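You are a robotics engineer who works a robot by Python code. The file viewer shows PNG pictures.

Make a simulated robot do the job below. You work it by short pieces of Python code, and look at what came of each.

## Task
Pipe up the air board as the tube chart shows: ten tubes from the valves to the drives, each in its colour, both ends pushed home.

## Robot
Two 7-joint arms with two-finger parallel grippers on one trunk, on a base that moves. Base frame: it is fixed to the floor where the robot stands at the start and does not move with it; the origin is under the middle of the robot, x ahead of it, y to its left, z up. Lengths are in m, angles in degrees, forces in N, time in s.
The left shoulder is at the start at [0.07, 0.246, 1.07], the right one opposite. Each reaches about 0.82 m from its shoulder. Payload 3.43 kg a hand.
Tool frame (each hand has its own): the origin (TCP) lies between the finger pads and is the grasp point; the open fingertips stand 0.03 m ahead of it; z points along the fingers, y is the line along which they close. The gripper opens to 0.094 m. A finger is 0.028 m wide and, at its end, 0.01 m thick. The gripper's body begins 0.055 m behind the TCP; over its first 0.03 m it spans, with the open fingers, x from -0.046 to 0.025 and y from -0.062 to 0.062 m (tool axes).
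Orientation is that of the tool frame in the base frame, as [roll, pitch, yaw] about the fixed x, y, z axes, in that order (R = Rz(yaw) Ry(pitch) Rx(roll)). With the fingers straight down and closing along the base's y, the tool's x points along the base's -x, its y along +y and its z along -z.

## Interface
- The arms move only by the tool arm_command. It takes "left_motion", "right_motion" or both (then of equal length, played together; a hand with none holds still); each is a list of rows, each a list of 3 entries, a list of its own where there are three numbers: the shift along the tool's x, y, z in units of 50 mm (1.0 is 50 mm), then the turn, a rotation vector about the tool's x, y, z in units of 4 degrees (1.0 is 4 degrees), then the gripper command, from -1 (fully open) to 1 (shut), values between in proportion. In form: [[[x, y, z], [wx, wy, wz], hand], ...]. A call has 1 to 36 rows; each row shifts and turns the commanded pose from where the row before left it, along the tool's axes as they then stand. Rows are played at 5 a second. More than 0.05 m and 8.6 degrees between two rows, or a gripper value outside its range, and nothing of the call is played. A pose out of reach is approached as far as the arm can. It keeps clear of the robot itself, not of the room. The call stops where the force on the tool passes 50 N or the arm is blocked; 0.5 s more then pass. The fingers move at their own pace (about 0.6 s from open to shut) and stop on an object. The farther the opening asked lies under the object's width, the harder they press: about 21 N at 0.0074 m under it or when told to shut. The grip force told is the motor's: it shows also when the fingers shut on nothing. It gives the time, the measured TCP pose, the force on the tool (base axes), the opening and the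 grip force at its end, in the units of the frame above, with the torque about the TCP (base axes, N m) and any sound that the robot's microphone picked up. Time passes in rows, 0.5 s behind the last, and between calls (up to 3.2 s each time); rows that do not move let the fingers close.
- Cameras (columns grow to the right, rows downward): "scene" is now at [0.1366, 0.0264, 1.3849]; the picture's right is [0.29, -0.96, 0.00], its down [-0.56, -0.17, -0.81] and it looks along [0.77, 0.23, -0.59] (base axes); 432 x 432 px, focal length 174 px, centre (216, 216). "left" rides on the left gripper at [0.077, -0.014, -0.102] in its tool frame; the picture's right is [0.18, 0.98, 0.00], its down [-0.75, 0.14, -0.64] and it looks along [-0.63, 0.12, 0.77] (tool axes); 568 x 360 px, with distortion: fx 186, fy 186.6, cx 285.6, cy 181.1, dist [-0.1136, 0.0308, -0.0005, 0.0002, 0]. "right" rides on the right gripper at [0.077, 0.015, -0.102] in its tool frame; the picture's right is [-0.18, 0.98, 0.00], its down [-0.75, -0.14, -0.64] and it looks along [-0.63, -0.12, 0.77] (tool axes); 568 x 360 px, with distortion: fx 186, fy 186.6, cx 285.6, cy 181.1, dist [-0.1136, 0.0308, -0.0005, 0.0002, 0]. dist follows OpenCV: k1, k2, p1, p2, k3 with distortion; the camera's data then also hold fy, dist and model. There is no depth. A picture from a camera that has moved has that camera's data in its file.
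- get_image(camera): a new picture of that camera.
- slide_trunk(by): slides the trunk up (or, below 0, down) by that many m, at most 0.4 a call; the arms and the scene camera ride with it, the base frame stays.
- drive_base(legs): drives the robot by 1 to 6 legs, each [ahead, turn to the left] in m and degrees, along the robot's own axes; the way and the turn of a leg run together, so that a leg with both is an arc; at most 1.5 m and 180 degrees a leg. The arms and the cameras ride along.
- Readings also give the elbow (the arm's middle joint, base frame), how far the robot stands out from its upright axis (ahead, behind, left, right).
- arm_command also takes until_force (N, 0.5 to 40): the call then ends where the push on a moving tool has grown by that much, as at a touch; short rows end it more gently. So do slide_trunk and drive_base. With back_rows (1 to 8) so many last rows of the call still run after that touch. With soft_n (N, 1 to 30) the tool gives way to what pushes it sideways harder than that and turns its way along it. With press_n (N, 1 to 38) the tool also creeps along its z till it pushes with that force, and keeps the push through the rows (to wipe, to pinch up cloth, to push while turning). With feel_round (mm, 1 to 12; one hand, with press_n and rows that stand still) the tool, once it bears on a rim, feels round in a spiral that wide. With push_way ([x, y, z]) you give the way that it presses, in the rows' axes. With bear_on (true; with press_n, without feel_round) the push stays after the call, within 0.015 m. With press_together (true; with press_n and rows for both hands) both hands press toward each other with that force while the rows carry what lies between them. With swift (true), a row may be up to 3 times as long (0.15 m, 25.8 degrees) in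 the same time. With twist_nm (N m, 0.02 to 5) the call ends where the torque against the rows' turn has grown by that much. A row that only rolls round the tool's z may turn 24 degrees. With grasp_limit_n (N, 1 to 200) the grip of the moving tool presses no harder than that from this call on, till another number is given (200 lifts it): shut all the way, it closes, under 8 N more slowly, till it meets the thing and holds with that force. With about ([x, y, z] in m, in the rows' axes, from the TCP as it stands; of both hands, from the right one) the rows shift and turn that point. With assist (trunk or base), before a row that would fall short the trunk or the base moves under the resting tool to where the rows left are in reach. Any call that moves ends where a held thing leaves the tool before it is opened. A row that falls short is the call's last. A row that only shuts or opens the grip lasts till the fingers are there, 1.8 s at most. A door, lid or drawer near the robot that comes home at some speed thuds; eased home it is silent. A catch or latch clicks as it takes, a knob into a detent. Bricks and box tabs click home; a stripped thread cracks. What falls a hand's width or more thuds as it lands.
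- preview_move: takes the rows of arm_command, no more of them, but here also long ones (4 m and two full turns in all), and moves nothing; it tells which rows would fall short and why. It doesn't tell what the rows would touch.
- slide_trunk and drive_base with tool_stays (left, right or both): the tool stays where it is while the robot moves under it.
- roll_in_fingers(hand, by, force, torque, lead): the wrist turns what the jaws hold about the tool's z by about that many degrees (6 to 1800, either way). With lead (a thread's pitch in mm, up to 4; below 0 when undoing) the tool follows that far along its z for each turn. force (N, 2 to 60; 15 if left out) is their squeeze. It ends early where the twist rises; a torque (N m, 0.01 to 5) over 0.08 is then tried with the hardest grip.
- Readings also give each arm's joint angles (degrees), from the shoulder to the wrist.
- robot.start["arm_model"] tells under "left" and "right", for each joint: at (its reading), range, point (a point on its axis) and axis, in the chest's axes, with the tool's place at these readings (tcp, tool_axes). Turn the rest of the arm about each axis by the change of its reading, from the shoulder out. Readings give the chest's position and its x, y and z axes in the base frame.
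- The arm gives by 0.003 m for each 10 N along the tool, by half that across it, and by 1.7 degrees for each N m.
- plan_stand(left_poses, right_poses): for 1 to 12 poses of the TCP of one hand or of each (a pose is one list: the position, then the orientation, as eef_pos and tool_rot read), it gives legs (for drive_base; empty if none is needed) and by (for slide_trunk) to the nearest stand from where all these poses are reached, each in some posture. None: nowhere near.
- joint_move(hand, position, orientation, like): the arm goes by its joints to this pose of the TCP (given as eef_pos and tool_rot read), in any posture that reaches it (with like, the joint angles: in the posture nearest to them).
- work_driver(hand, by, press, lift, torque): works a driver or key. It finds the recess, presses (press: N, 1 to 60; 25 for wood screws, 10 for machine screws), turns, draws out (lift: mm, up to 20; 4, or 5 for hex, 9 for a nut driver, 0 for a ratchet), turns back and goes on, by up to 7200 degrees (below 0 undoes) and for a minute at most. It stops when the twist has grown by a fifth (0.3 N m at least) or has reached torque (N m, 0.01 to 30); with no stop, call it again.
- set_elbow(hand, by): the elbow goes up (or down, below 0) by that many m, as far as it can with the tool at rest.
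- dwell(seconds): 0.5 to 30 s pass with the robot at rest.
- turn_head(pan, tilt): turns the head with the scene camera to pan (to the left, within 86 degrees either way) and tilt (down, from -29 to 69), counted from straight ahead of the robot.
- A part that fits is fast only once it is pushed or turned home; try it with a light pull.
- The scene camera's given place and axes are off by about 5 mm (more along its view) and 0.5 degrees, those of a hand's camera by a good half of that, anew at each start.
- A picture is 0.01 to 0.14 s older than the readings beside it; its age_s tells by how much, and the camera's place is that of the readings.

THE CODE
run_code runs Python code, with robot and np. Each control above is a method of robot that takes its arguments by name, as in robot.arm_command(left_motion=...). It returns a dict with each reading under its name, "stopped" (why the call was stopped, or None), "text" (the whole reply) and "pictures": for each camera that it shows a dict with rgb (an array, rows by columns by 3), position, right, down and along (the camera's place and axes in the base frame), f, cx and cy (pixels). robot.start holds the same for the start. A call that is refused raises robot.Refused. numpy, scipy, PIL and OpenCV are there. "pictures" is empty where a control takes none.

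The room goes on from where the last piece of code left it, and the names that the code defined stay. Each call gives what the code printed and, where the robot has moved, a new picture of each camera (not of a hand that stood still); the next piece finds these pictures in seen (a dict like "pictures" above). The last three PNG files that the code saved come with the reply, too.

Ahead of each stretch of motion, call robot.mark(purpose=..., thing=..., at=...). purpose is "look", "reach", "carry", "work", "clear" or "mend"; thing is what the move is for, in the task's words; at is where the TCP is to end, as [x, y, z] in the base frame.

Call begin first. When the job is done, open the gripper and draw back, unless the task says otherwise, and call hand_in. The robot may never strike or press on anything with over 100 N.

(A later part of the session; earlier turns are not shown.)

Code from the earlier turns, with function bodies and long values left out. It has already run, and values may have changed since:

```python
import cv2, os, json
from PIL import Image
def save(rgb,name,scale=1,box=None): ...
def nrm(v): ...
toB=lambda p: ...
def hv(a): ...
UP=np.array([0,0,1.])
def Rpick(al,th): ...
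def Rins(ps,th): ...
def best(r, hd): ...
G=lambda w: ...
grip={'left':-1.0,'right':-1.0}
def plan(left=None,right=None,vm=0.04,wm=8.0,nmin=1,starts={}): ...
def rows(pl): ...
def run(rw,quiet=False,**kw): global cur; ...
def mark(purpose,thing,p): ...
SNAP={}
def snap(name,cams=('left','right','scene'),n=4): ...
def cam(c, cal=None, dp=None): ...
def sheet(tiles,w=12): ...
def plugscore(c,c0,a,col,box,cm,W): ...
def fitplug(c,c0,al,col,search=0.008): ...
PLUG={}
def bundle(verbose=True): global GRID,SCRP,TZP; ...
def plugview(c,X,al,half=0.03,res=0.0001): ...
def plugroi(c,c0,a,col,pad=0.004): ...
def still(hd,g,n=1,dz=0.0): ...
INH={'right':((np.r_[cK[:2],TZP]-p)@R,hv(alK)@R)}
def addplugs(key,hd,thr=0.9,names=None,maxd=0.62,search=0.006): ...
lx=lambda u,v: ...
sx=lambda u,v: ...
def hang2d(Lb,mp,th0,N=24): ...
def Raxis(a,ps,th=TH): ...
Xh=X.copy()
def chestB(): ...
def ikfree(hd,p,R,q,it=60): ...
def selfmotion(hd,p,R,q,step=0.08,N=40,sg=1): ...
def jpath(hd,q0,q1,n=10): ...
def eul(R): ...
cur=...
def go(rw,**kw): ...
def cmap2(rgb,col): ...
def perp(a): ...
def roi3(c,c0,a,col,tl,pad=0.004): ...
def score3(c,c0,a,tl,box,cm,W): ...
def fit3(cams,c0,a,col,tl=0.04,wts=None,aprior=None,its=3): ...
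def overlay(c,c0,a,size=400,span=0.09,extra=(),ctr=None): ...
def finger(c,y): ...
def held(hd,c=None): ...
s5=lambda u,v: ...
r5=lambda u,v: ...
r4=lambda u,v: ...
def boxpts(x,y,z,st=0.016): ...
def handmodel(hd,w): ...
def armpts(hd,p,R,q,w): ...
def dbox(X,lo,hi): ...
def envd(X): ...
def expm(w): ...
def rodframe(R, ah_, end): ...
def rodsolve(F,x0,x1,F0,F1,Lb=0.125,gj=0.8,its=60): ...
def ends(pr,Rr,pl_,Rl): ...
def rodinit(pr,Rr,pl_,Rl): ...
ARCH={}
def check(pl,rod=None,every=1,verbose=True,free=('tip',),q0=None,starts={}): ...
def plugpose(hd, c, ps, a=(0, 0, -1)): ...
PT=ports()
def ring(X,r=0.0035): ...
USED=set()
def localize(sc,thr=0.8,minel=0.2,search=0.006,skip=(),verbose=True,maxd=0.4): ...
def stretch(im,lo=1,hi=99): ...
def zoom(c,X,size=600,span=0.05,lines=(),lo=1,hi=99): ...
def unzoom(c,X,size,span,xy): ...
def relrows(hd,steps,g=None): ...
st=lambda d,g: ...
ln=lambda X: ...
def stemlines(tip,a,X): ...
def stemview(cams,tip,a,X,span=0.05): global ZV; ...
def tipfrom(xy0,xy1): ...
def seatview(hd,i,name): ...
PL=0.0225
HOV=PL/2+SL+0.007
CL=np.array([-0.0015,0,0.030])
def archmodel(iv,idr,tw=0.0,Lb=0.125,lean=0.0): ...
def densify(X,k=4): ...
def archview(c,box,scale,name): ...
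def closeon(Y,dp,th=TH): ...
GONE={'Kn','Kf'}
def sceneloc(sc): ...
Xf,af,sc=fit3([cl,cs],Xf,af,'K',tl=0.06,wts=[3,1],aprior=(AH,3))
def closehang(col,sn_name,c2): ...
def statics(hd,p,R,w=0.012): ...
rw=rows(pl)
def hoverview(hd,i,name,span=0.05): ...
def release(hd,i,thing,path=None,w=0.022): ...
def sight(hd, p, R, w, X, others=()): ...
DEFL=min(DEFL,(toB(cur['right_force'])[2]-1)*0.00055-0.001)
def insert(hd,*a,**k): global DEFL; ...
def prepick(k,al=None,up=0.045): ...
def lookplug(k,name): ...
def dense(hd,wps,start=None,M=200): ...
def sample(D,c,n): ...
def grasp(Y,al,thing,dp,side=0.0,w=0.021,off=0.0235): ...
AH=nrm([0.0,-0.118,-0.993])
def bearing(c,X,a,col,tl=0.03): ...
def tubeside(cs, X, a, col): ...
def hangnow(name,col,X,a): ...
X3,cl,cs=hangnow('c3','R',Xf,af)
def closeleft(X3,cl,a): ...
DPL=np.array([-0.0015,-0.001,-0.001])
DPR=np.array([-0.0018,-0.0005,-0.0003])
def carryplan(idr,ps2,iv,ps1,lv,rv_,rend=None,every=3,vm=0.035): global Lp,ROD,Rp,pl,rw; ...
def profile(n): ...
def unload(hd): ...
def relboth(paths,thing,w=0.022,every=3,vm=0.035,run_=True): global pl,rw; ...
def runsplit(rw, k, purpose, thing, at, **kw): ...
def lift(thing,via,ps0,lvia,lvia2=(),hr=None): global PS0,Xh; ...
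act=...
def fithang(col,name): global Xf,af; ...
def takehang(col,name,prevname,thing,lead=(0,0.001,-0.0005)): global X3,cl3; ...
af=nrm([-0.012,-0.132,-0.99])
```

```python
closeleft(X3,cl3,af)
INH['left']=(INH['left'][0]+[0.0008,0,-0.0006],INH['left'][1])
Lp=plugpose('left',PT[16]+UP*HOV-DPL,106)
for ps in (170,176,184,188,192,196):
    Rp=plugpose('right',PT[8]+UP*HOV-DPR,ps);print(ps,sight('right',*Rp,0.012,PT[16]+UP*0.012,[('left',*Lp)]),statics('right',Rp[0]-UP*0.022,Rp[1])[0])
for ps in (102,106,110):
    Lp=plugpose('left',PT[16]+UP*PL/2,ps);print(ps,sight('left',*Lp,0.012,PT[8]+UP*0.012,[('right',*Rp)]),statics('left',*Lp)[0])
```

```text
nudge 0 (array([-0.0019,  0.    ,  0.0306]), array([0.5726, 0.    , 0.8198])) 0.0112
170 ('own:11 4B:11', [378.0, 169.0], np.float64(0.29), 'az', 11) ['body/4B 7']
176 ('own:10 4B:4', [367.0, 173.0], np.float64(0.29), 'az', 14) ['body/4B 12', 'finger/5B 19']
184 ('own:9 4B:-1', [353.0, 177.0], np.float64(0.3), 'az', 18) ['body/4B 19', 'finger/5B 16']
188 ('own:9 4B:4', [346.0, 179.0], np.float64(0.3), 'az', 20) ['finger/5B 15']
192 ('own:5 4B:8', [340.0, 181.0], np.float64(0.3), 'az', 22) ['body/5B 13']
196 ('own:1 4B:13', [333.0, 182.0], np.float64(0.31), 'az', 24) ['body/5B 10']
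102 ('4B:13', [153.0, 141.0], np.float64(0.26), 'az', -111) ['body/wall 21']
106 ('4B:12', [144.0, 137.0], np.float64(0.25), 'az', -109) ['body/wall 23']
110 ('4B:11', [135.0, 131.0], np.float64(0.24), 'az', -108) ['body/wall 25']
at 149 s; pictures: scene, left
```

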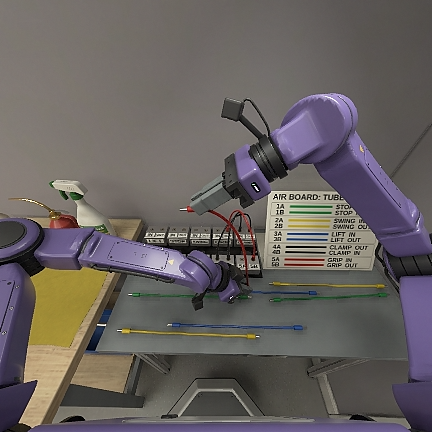

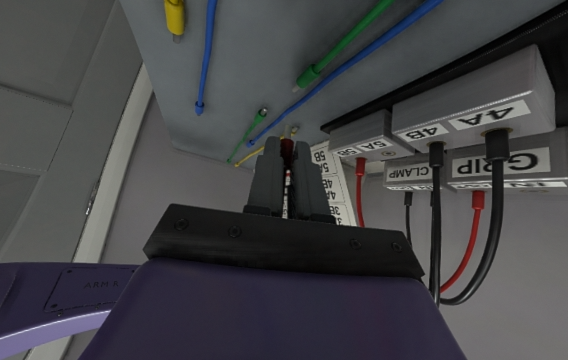

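```python
INH['right']=(INH['right'][0]+[-0.001,0,0.0005],INH['right'][1])
carryplan(16,106,8,191,[((0.62,0.23,0.985),110),((0.70,0.30,1.035),108),((0.80,0.30,1.035),107),((0.838,0.265,0.985),106)],
 [((0.57,0.14,1.24),115,-25),((0.59,0.10,1.15),163,10),((0.655,0.135,1.02),188,None),((0.70,0.151,0.955),191,None)])
```

```text
0 L-R  90 wrist/tip | l  92 finger/valves ;  89 body/4B | r 161 wrist/head ; 247 body/4B | d 327 tw    0 rmin  54 l 10 body r 59 body
 3 L-R  95 wrist/tip | l 101 finger/valves ;  88 body/4B | r 135 elbow/rwall ; 237 tip/4B | d 260 tw   21 rmin  68 l 40 body r 52 body
 6 L-R 132 body/tip | l 120 finger/valves ;  72 tip/4B | r 123 elbow/rwall ; 226 tip/4B | d 237 tw   85 rmin  48 l 47 body r 57 body
 9 L-R 160 body/tip | l 148 finger/valves ;  69 tip/4A | r 117 elbow/rwall ; 201 tip/5B | d 241 tw  167 rmin  47 l 46 body r 54 body
12 L-R 185 body/body | l 143 body/wall ;  68 tip/4A | r 111 elbow/rwall ; 169 tip/5B | d 258 tw  199 rmin  55 l 41 body r 47 body
15 L-R 184 body/body | l  80 body/wall ;  78 tip/4A | r 100 elbow/rwall ; 127 tip/5B | d 263 tw  190 rmin  64 l 37 body r 47 body
18 L-R 175 body/body | l  34 body/wall ;  68 tip/5B | r  94 elbow/rwall ;  64 tip/5B | d 229 tw  165 rmin  92 l 26 body r 44 body
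21 L-R 121 body/body | l  22 body/wall ;  34 tip/5B | r  70 finger/valves ;  17 finger/5B | d 170 tw  152 rmin  72 l 20 body r 26 body
23 L-R 113 body/body | l  21 body/wall ;  29 tip/5B | r  51 finger/valves ;  14 finger/5B | d 162 tw  150 rmin  68 l 19 body r 22 body
{'left': array([ 94.,  19.,  79.,  61., -42., -64., -25.]), 'right': array([  91.,   47.,   81.,  124.,   28.,   84., -129.])}
right sees drive: ('own:6 4B:7', [341.0, 181.0], np.float64(0.3), 'az', 21)
23 rows; every row is in reach
at 149 s; pictures: scene
```

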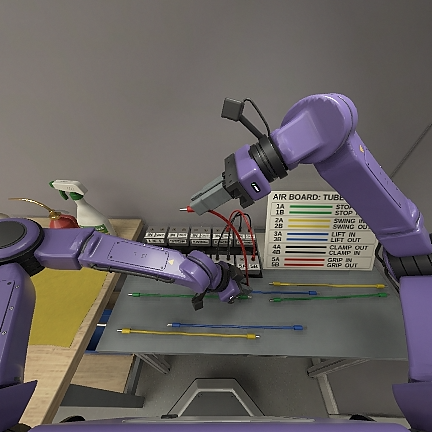

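```python
mark("carry","red tube to GRIP IN and 5A",Lp[0])
r=run(rw)
sn=hoverview('left',16,'d5');archview(cam(sn['scene']),(130,150,330,300),4,'s.png')
```

```text
stopped: None | t 154.2
  left [0.8366 0.265  0.9691] z [ 0.16 -0.55 -0.82] F [ 0.5 -0.1 -0.6] w 0.0112 21.5 q [ 93  19  79  62 -43 -64 -24] elb [0.54 0.56 1.16]
  right [0.6877 0.1505 0.9509] z [ 0.56  0.11 -0.82] F [-0.5 -0.1  0. ] w 0.0111 21.0 q [  92   47   80  124   28   84 -128] elb [ 0.49 -0.19  1.15]
  >> left joints allow a turn about the tool's z of: [160.0, -230.0]
  >> right joints allow a turn about the tool's z of: [360.0, -170.0]
  >> stops so far: 1, the hardest at 82 N
left dp [-1.1 -0.3 -0.4] [ 0.04  0.01 -0.08] [('5A', 0.88, 0.0), ('SWING OUT', 0.95, 0.1), ('GRIP IN', 0.86, 0.1)]
right dp [-0.7 -0.2 -1. ] [-0.09 -0.14 -0.14] [('2A', 0.91, 0.0), ('2B', 0.94, 0.0), ('3A', 0.95, 0.1), ('3B', 0.96, 0.0), ('5A', 0.91, 0.0), ('STOP IN', 0.88, 0.1), ('STOP OUT', 0.86, 0.0), ('SWING OUT', 0.92, 0.1)]
model tip [-0.0003  0.0016  0.0085]
at 155 s; pictures: scene, right, left, p.png, s.png
```

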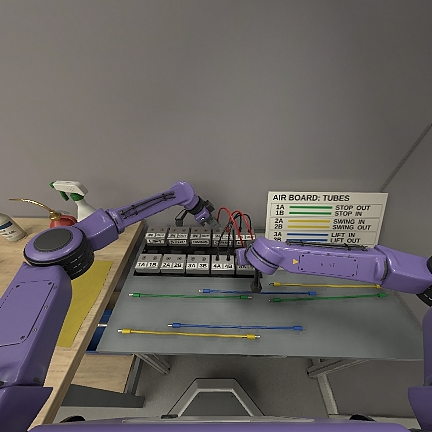

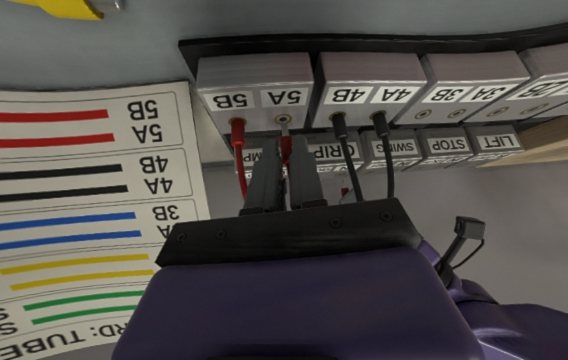

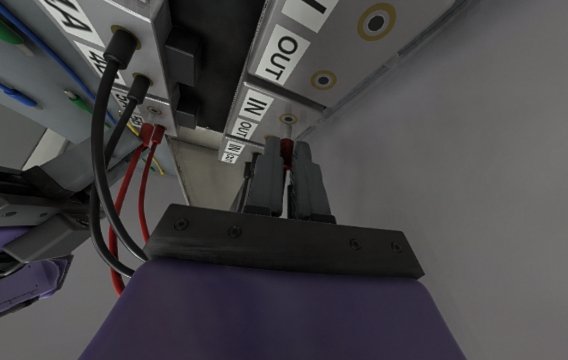

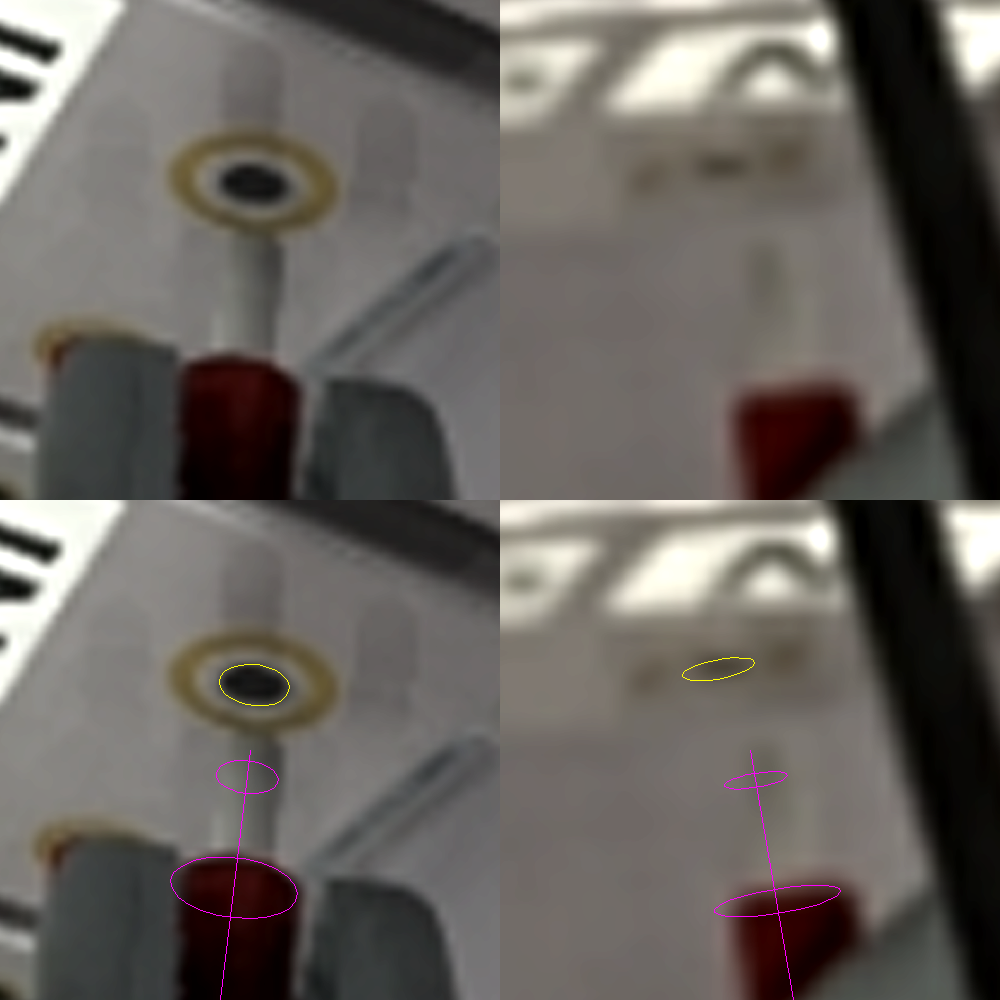

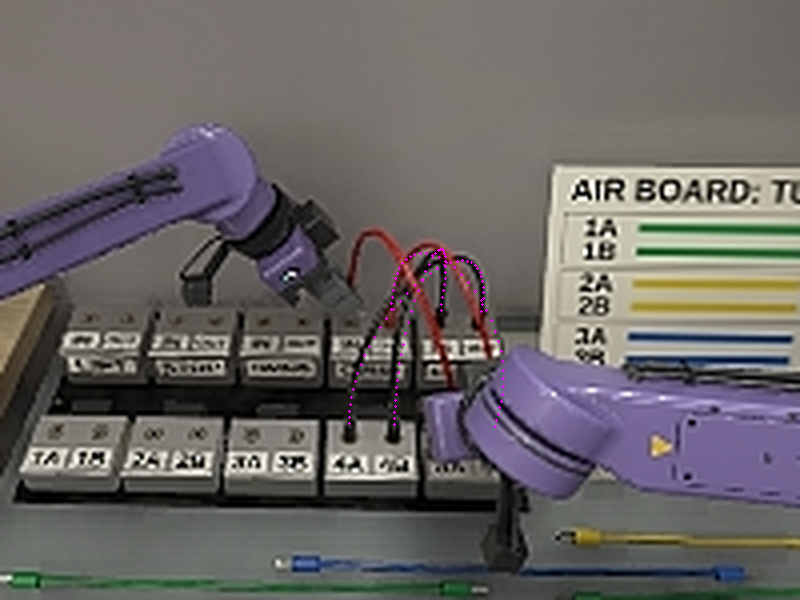

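```python
def doins(hd,i,xy0,xy1,thing,name,nxt=None,depth=None):
    T1,e=tipfrom(xy0,xy1);print('tip',T1-PT[i],e);c0=ZV[0][0];print('tip in tool',(T1-c0['tcp'])@c0['Rt'],'model',(ZV[1]-c0['tcp'])@c0['Rt'])
    ok=insert(hd,i,T1,thing,depth=depth or {'left':0.024,'right':0.0225}[hd])
    if ok: unload(hd);USED.add(i)
    seatview(hd,i,name+'s');save(np.array(Image.open('p.png')),'s.png');os.remove('p.png')
    if ok and nxt is not None: hoverview('right' if hd=='left' else 'left',nxt,name+'h')
    return ok
doins('left',16,(254,243),(772,245),"red tube into GRIP IN",'d6',8)
```

```text
tip [-0.0008  0.0035  0.0085] [array([-0. , -0.3]), array([-0.1,  0.2])]
tip in tool [0.0155 0.     0.0503] model [ 0.0139 -0.      0.0515]
moved [ 0.0006 -0.0028 -0.0238] depth 0.0153 defl 0.0087 F [-2.5  2.1 14.4] ['heard: snap'] None z 0.03527281842152086
unloaded to 3.9 None [ 0.0004  0.0001 -0.0008]
right dp [-1.6 -0.5  0.6] [-0.01 -0.2   0.03] [('2A', 0.92, 0.2), ('2B', 0.93, 0.2), ('3A', 0.94, 0.0), ('3B', 0.95, 0.0), ('5A', 0.9, 0.1), ('STOP OUT', 0.88, 0.2), ('SWING OUT', 0.89, 0.2)]
left dp [-1.1 -1.4  0.1] [-0.11  0.14 -0.19] [('5A', 0.88, 0.1), ('SWING IN', 0.94, 0.1), ('SWING OUT', 0.9, 0.1)]
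model tip [-0.0005  0.0018  0.0077]
at 167 s; pictures: scene, left, s.png, p.png
```

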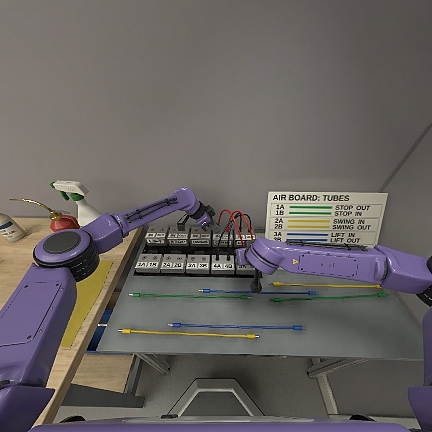

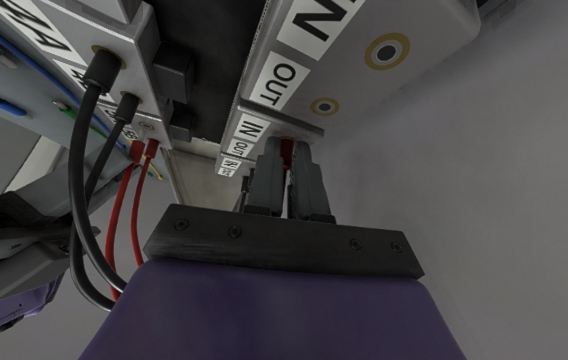

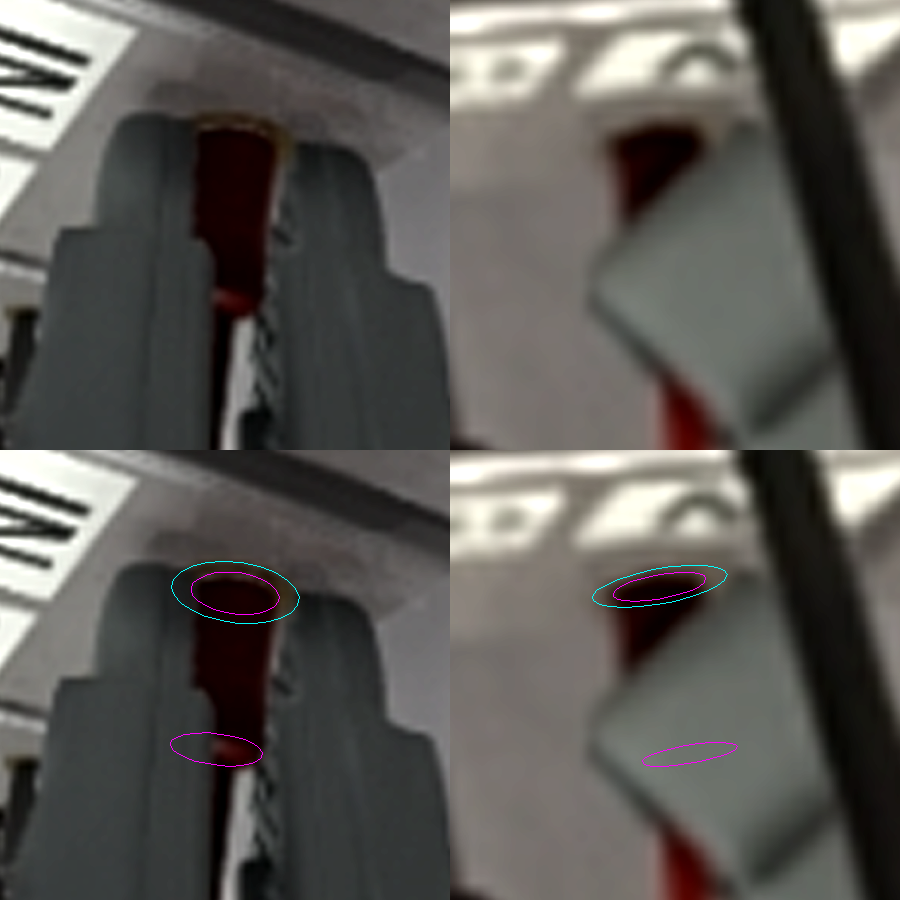

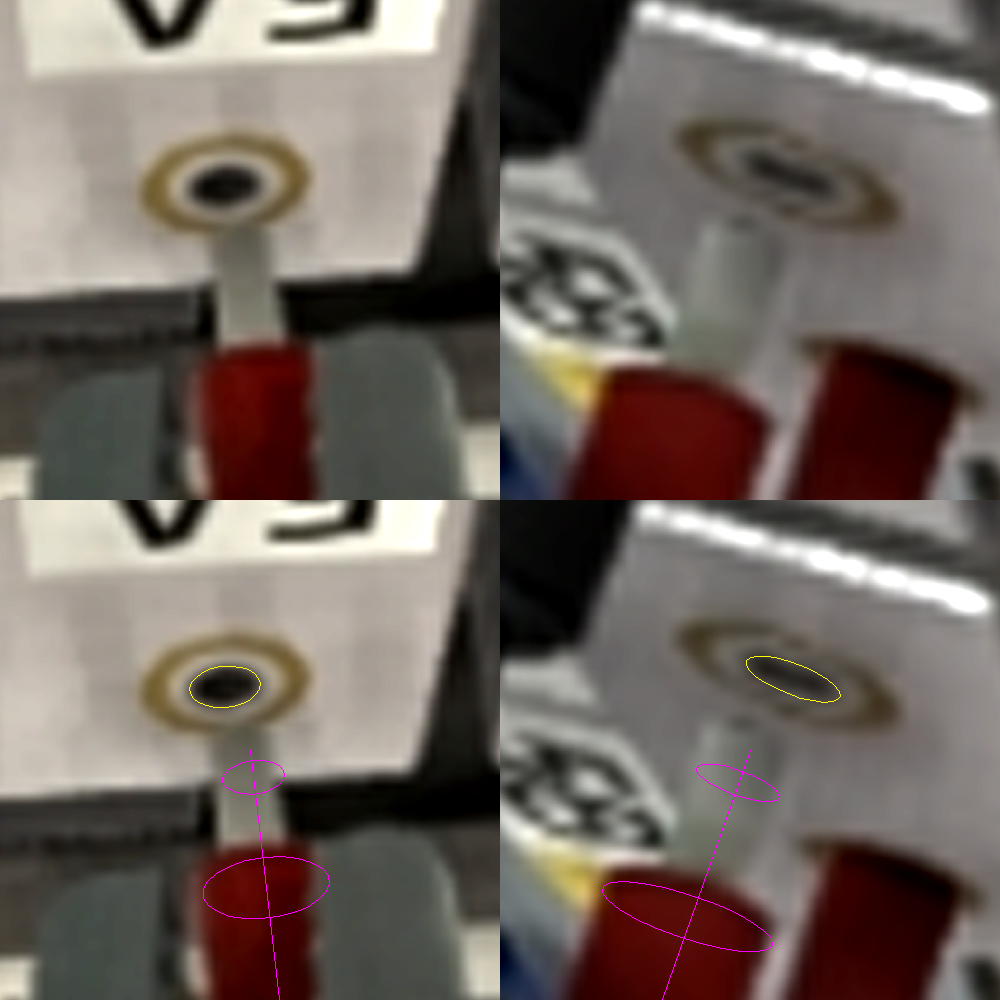

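```python
doins('right',8,(241,230),(748,229),"red tube into 5A",'d7')
print(toB(cur['left_force']),toB(cur['right_force']))
```

```text
tip [-0.0014  0.0011  0.0058] [array([ 0.1, -0.1]), array([0. , 0.1])]
tip in tool [ 0.0129 -0.0005  0.0575] model [0.0111 0.     0.0565]
moved [ 0.0011 -0.0007 -0.0207] depth 0.0149 defl 0.0076 F [-0.4 -0.9 12.4] [] None z 0.03896809275058177
[0.3181 1.4693 0.4   ] [-0.4429 -0.9454 12.4   ]
at 170 s; pictures: scene, right, s.png
```

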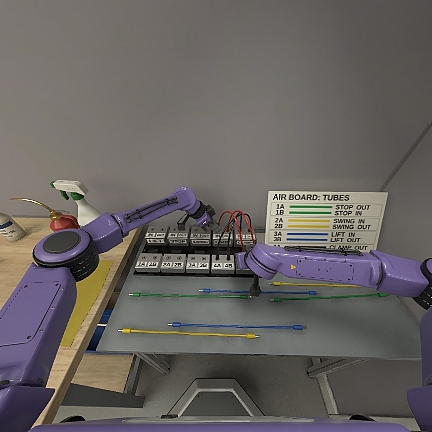

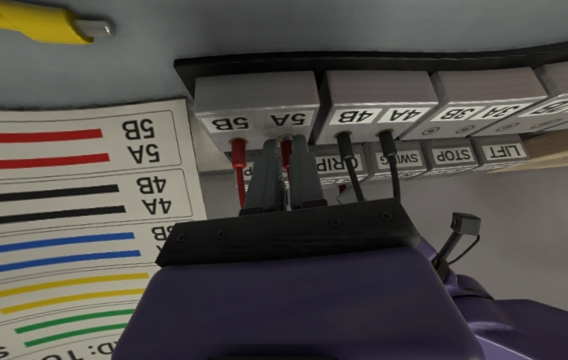

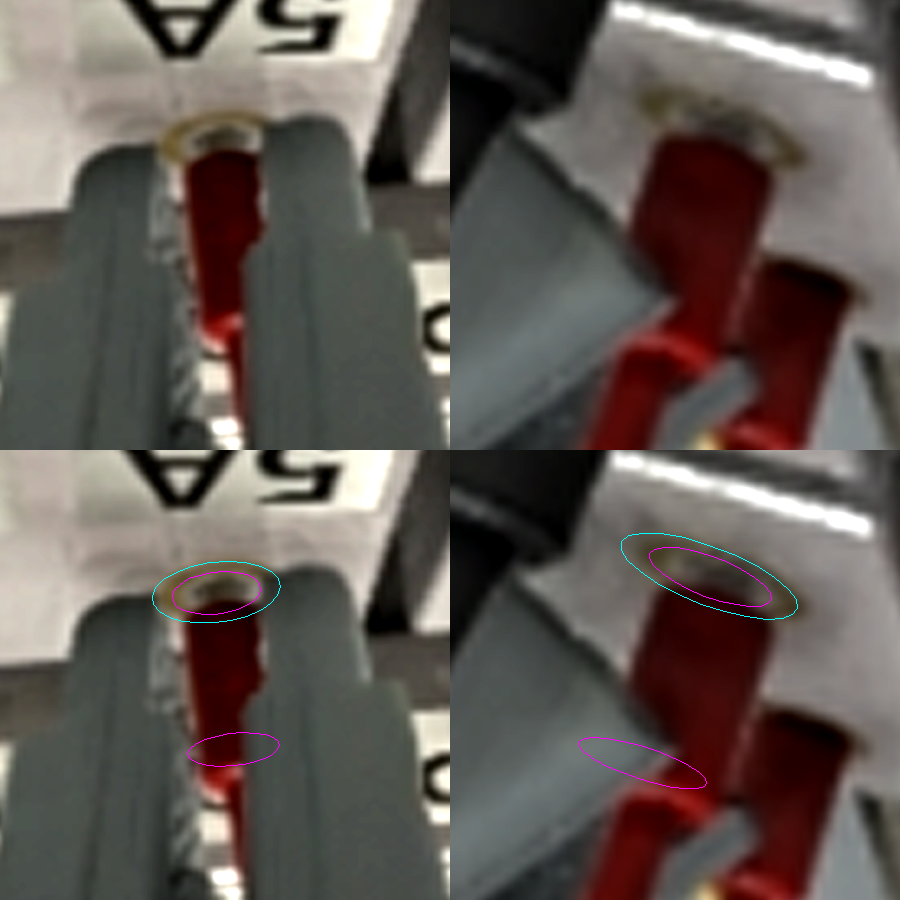

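```python
def pushon(hd,i,d,thing):
    global DEFL
    p0,_=best(cur,hd);mark("work",thing,p0-UP*0.0045);n=int(np.ceil(d/0.0025))
    r=run(relrows(hd,[[0,0,-d/n]]*n),quiet=True,until_force=12);heard=[l for l in r['text'].split('\n') if 'heard' in l]
    Fz=toB(r[hd+'_force'])[2];DEFL=(Fz-1)*0.00052-0.001
    print('moved',best(cur,hd)[0]-p0,'F',toB(r[hd+'_force']).round(1),heard,r['stopped'],'z',best(cur,hd)[0][2]-PT[i][2]);return any('snap' in l for l in heard)
ok=pushon('right',8,0.006,"red tube into 5A")
seatview('right',8,'d8');
```

```text
moved [ 0.0001  0.0005 -0.0041] F [-1.2 -1.5 14.7] ['heard: snap'] None z 0.03485905581115645
at 171 s; pictures: scene, right, p.png
```

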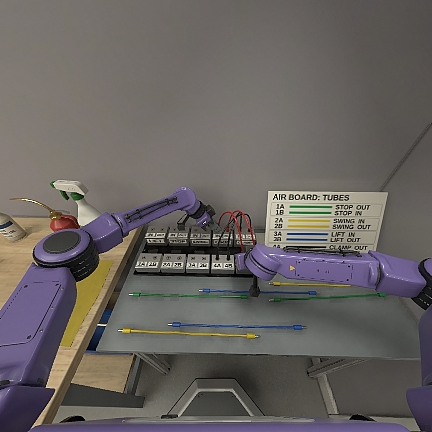

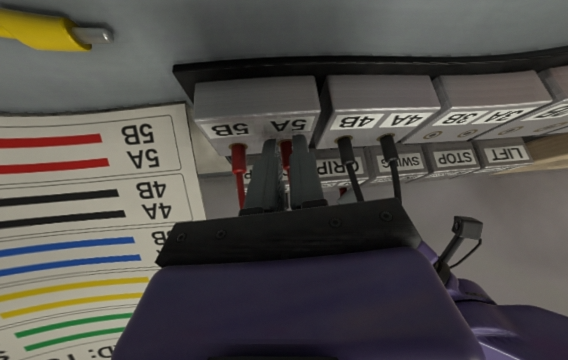

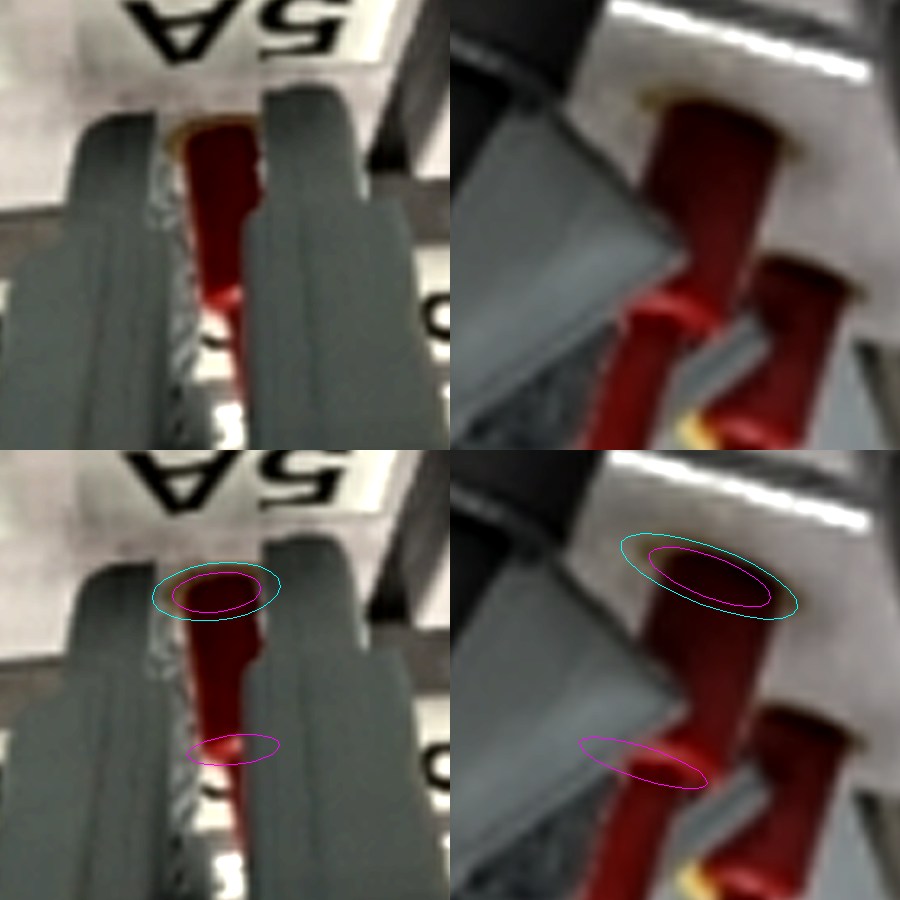

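```python
unload('right');USED.add(8);print(toB(cur['left_force']),toB(cur['right_force']))
ARCH['5A']=densify(archmodel(8,16,0))
print(PLUG['YfL']);pp,Rg=prepick('YfL',87)
print(statics('right',pp-UP*0.045,Rg,0.024))
LO=(np.array([0.63,0.38,0.99]),Rins(112,37))
relboth({'left':[(np.array([0.81,0.335,0.985]),Rins(107,35),G(0.04)),(np.array([0.72,0.385,0.99]),Rins(110,35),None),(*LO,G(0.04))],
 'right':[(np.array([0.635,0.125,0.96]),Rins(180,26),G(0.032)),(np.array([0.61,0.06,0.96]),Rins(130,-17),None),(pp,Rg,G(0.032))]},"red tube")
```

```text
unloaded to 3.1 None [-0.0005 -0.0005 -0.0001]
[-2.8556  3.252   2.9   ] [-0.081   0.8206  3.1   ]
[array([0.6307, 0.0302, 0.8585]), np.float64(89.68540986750031)]
(['body/table 23', 'elbow/rwall 29', 'body/chart 20'], np.float64(0.0001), [78.0, 80.0, 76.0, 107.0, 128.0, 58.0, -108.0])
 0 L-R 118 body/body | l  22 body/wall ;   7 tip/5A | r  29 finger/valves ;   7 tip/5A
 3 L-R 163 body/body | l  33 body/wall ;  33 tip/5A | r  73 finger/valves ;  49 tip/5A
 6 L-R 206 body/body | l  51 body/wall ;  70 tip/5A | r  75 finger/valves ;  56 body/5B
 9 L-R 242 body/body | l  69 finger/drives ;  96 tip/4A | r  72 finger/valves ;  46 body/5B
12 L-R 256 body/camera | l  77 finger/drives ; 104 tip/4A | r  60 elbow/rwall ;  68 body/5B
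15 L-R 290 tip/tip | l  91 finger/valves ; 113 tip/4A | r  36 elbow/rwall ;  85 finger/5B
18 L-R 310 tip/tip | l  90 finger/valves ; 126 tip/4A | r  26 elbow/rwall ;  88 tip/5B
20 L-R 311 tip/tip | l  90 finger/valves ; 128 tip/4A | r  25 elbow/rwall ;  90 tip/5B
22 rows; every row is in reach
at 171 s; pictures: scene
```

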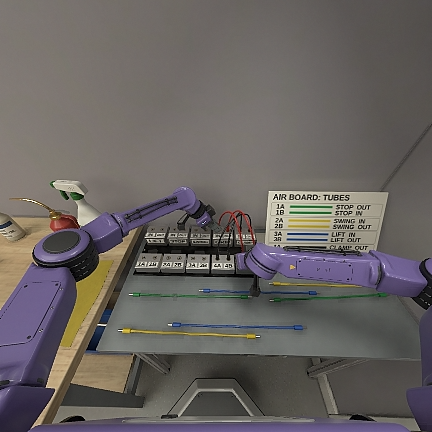

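```python
def withease(rw):
    out={}
    F={k:max(0,toB(cur[k[:-7]+'_force'])[2]-0.5) for k in rw}
    if max(F.values())<1.3: return rw
    for k,v in rw.items():
        p,R=best(cur,k[:-7]);up=UP*F[k]*0.0005
        out[k]=[[[float(x) for x in up@R/0.05],[0,0,0],grip[k[:-7]]],[[0,0,0],[0,0,0],grip[k[:-7]]]]+v
    return out
mark("clear","red tube's plugs at GRIP IN and 5A",pp)
r=run(withease(rw))
Y,al,dp=lookplug('YfL','e1')
```

```text
stopped: None | t 176.7
  left [0.6312 0.3781 0.9911] z [ 0.22 -0.56 -0.8 ] F [ 0.3 -0.9  0. ] w 0.0403 0.1 q [108  67  70 127 -64 -55   0] elb [0.39 0.75 1.18]
  right [0.6298 0.0051 0.9244] z [ 0.04  0.82 -0.57] F [ 0.6 -0.2 -0.2] w 0.0322 0.1 q [  64   83   99  110  121   64 -102] elb [ 0.33 -0.28  1.12]
  >> left joints allow a turn about the tool's z of: [170.0, -280.0]
  >> right joints allow a turn about the tool's z of: [270.0, -70.0]
  >> stops so far: 1, the hardest at 82 N
no ports
YfL [0.6314 0.0322 0.8585] 90.2 0.98 was [0.6307 0.0302 0.8585]
at 177 s; pictures: scene, right, left, p.png, s.png
```

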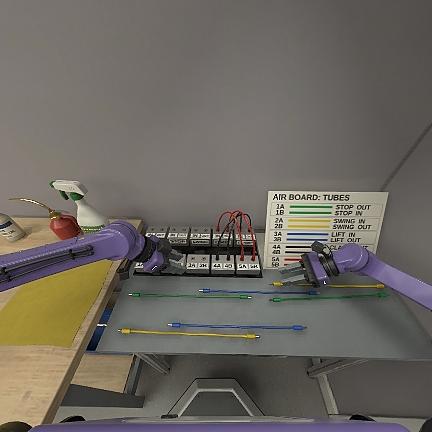

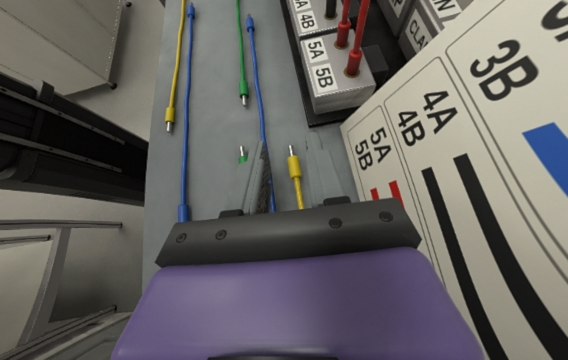

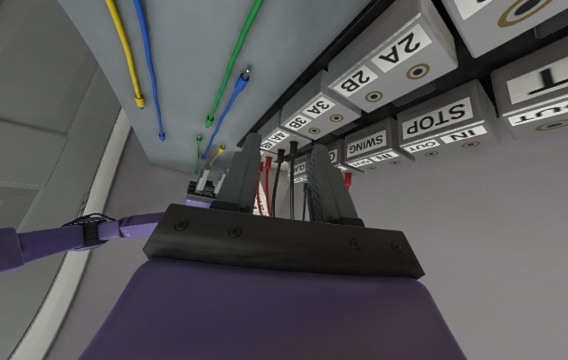

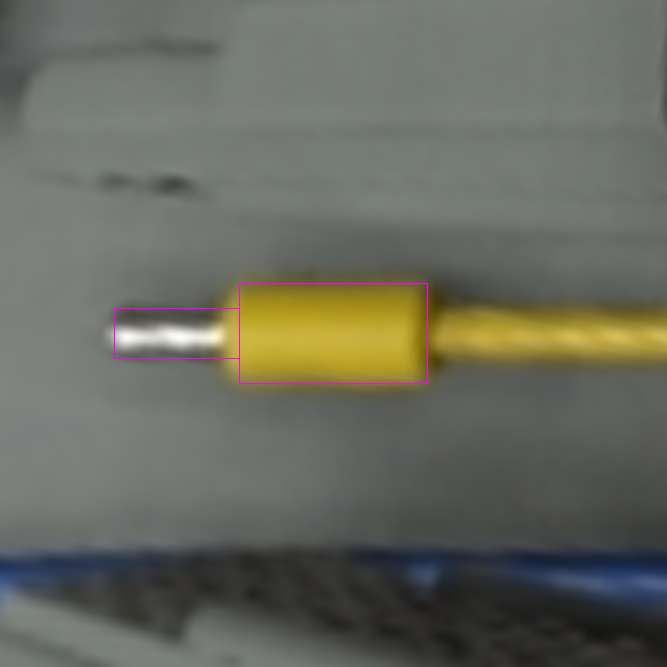

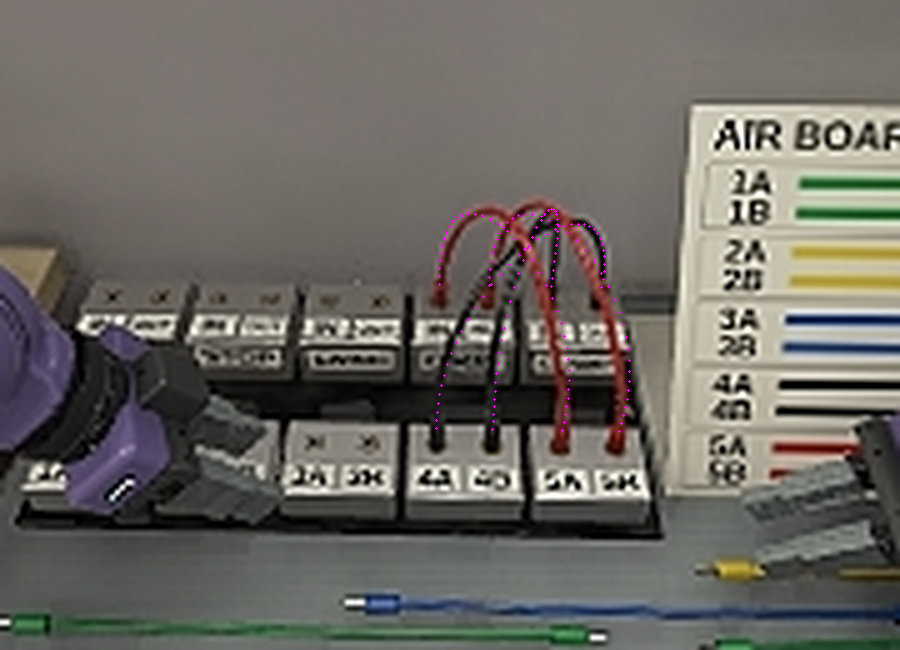

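```python
grasp(Y,88.5,"yellow tube (2B to SWING OUT)",dp,side=0.0,w=0.022,off=0.0228)
GONE.add('Yf');HOFF=np.array([-0.002,-0.137,-0.315]);AH=nrm([-0.005,-0.125,-0.992])
HR=(np.array([0.585,0.31,1.27]),Rpick(90,38))
act=lift("yellow tube (2B to SWING OUT)",[(np.array([0.63,0.0,1.02]),Rpick(90,37),None),(np.array([0.625,0.04,1.21]),Rpick(90,38),None),(np.array([0.60,0.20,1.27]),Rpick(90,38),None)],110,None)
```

```text
at [0.0003 0.0003 0.0002] None [-0.3227  0.5531  0.6   ]
stopped: None | t 179.8
  left [0.6311 0.378  0.9911] z [ 0.22 -0.56 -0.8 ] F [ 0.4  0.  -0.1] w 0.0403 0.1 q [108  67  70 127 -64 -55   0] elb [0.39 0.75 1.18]
  right [0.632  0.0093 0.8788] z [ 0.02  0.82 -0.57] F [ 2.7 -1.4  2.7] w 0.0114 21.4 q [  61   79   96  106  122   62 -108] elb [ 0.34 -0.28  1.11]
  >> right joints allow a turn about the tool's z of: [280.0, -60.0]
  >> stops so far: 1, the hardest at 82 N
(array([-0.0036, -0.    ,  0.0303]), array([0.5736, 0.    , 0.8192]))
 0 L-R 319 tip/tip | r  15 finger/table ; 100 tip/5B
 3 L-R 308 tip/tip | r  22 elbow/rwall ;  97 tip/5B
 6 L-R 321 tip/tip | r  21 elbow/rwall ; 124 tip/5B
 9 L-R 321 body/tip | r  30 elbow/rwall ; 169 tip/5B
12 L-R 291 body/tip | r  56 elbow/rwall ; 208 tip/5B
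15 L-R 223 wrist/tip | r 103 elbow/rwall ; 230 tip/4B
18 L-R 135 wrist/tip | r 161 upper/head ; 243 body/4B
20 L-R 118 wrist/tip | r 161 upper/head ; 247 body/4B
 0 L-R 118 wrist/tip | l  91 finger/valves ; 126 tip/4A
 3 L-R  84 wrist/tip | l  97 finger/valves ;  93 tip/4A
 6 L-R  64 wrist/tip | l  97 wrist/chest ; 105 tip/4B
 7 L-R  64 wrist/tip | l  95 wrist/chest ; 106 tip/4B
at 180 s; pictures: scene, right, p.png
```

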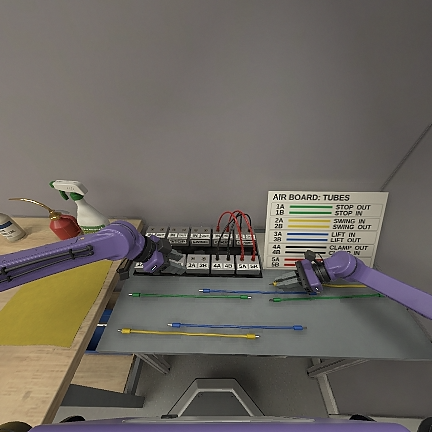

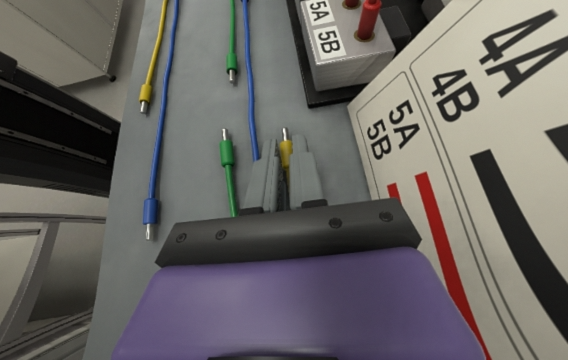

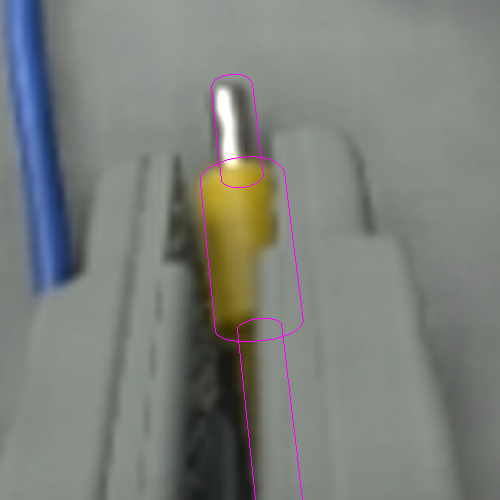

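```python
INH['right']=(INH['right'][0]+[-0.001,0,0.0014],INH['right'][1]);act()
```

```text
stopped: None | t 186.3
  left [0.5674 0.248  0.9903] z [ 0.2  -0.64 -0.74] F [-0.7  0.5 -0.1] w 0.0403 0.0 q [106  48  71 134 -87 -43  32] elb [0.46 0.69 1.2 ]
  right [0.5866 0.3127 1.2675] z [ 0.    0.79 -0.62] F [ 0.2 -0.  -0.8] w 0.0114 21.0 q [103  31 115 104  95  78 -29] elb [ 0.52 -0.12  1.22]
  >> left joints allow a turn about the tool's z of: [200.0, -140.0]
  >> stops so far: 1, the hardest at 82 N
at 186 s; pictures: scene, right, left
```

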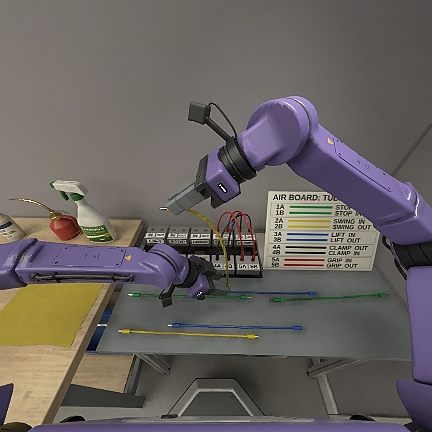

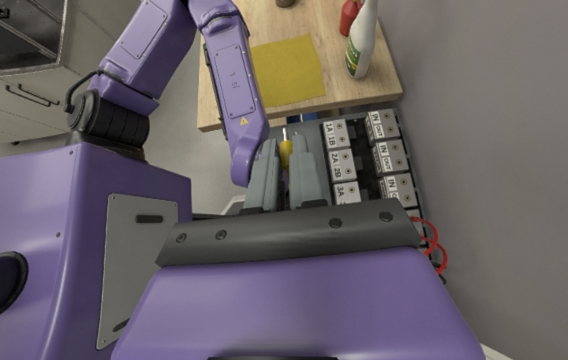

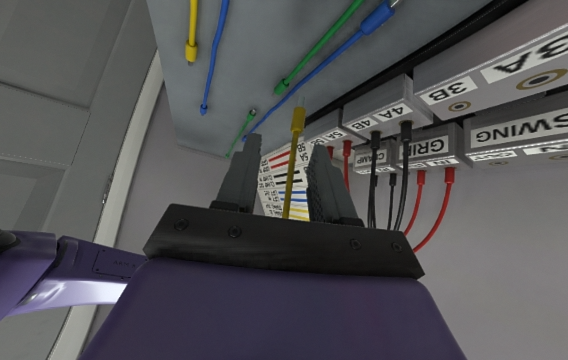

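```python
fithang('Y','e2')
```

```text
left dp [-0.8 -0.5 -1.1] [-0.01  0.01 -0.14] [('3B', 0.95, 0.0), ('SWING OUT', 0.87, 0.0)]
scene corr [ 0.01 -0.03 -0.  ] 9
plug [0.5881 0.2058 0.9254] score 0.91 side sd 0.0003 in tool [0.0078 0.0089 0.0783]
full fit [-0.0007  0.0024  0.0016] [ 0.0101 -0.0911 -0.9958] [0.92, 0.83] vs expected [ 0.0051  0.0112 -0.0081]
at 187 s; pictures: p.png
```

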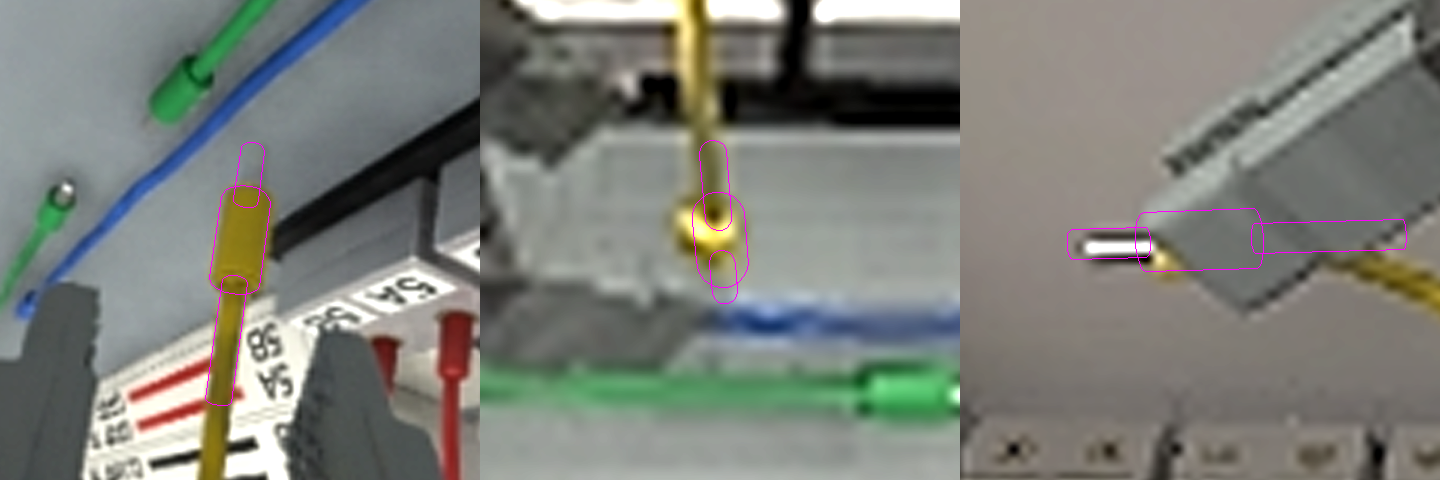

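```python
Xf=Xf+[-0.0007,0.0024,0.0016];af=nrm([0.005,-0.10,-0.995])
takehang('Y','e3','e2',"yellow tube",lead=(0,0,0))
```

```text
left dp [-0.6 -0.  -1.4] [-0.02  0.05  0.01] [('3B', 0.95, 0.0)]
scene corr [ 0.01 -0.03 -0.01] 9
plug [0.5879 0.2045 0.9277] score 0.77 side sd 0.0002 in tool [-0.0049 -0.0006  0.0333]
at 189 s; pictures: scene, left, p.png
```

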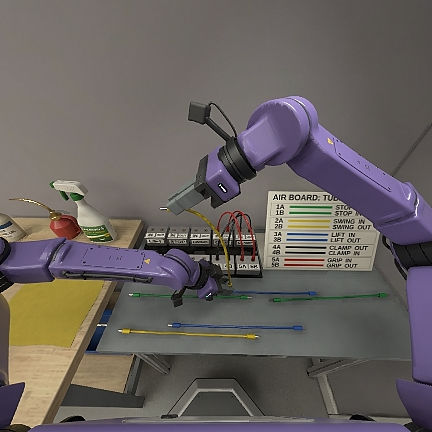

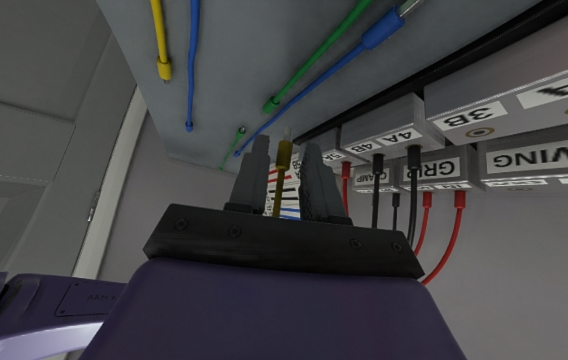

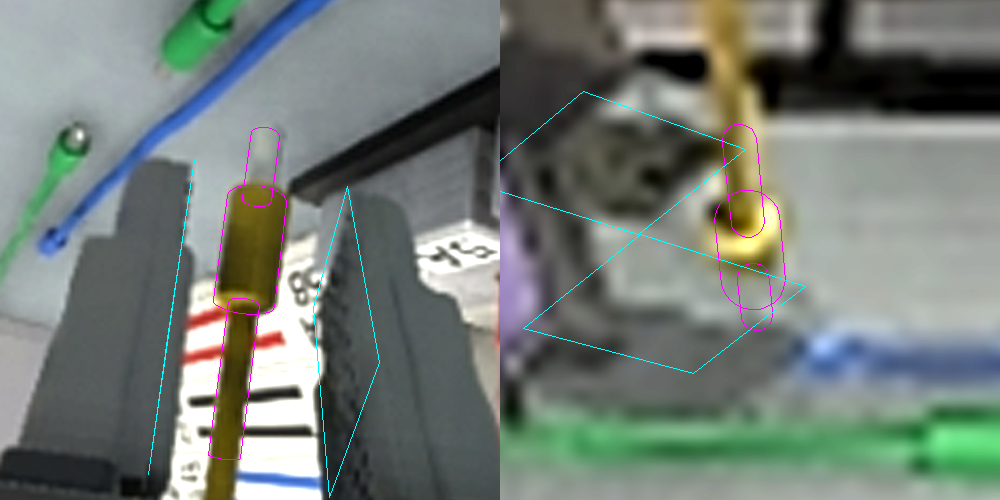

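```python
closeleft(X3+hv(110)*0.0015,cl3,af)
DPL=np.array([-0.0012,0.0003,-0.0003])
carryplan(15,106,3,200,[((0.62,0.27,0.96),110),((0.71,0.335,0.965),108),((0.80,0.33,0.965),107)],
 [((0.575,0.21,1.24),115,-25),((0.585,0.17,1.15),165,10),((0.63,0.23,1.03),196,None)],rend=(0.665,0.30,0.95))
```

```text
nudge [-0.0023 -0.      0.0023] (array([-0.0015, -0.    ,  0.03  ]), array([0.5743, 0.    , 0.8186])) 0.0112
 0 L-R  90 wrist/tip | l  79 finger/valves ;  90 body/4A | r 164 upper/head ; 245 body/4B | d 327 tw   -0 rmin  51 l 11 body r 57 body
 3 L-R  92 wrist/tip | l  87 finger/valves ;  92 finger/4A | r 164 upper/head ; 240 tip/4B | d 274 tw   16 rmin  61 l 36 body r 52 body
 6 L-R 120 wrist/tip | l  89 finger/valves ;  76 tip/4A | r 163 upper/head ; 218 tip/4B | d 254 tw   60 rmin  44 l 43 body r 56 body
 9 L-R 150 body/tip | l  88 finger/valves ;  73 tip/4A | r 146 camera/head ; 195 tip/4B | d 257 tw  117 rmin  38 l 43 body r 57 body
12 L-R 173 body/tip | l  89 finger/valves ;  80 tip/4A | r 122 camera/head ; 167 tip/4B | d 262 tw  164 rmin  42 l 40 body r 55 body
15 L-R 172 body/tip | l  78 finger/drives ;  79 tip/4A | r 109 camera/chest ; 137 tip/4B | d 253 tw  172 rmin  55 l 34 body r 51 body
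18 L-R 152 body/tip | l  69 finger/drives ;  86 tip/5A | r 101 camera/chest ;  97 tip/4B | d 226 tw  148 rmin  74 l 25 body r 46 body
21 L-R 133 body/tip | l  34 body/wall ;  56 tip/5A | r 114 finger/valves ;  60 tip/4A | d 188 tw  100 rmin  82 l 16 body r 37 body
24 L-R 119 body/tip | l  21 body/wall ;  38 tip/5A | r  77 finger/valves ;  54 tip/4A | d 177 tw   71 rmin  77 l  8 body r 30 body
{'left': array([ 93.,  27.,  80.,  66., -41., -66., -27.]), 'right': array([ 104.,   20.,   75.,  117.,   38.,   82., -118.])}
right sees drive: ('own:1 left:13', [265.0, 181.0], np.float64(0.33), 'az', 6)
24 rows; every row is in reach
at 190 s; pictures: scene, left
```

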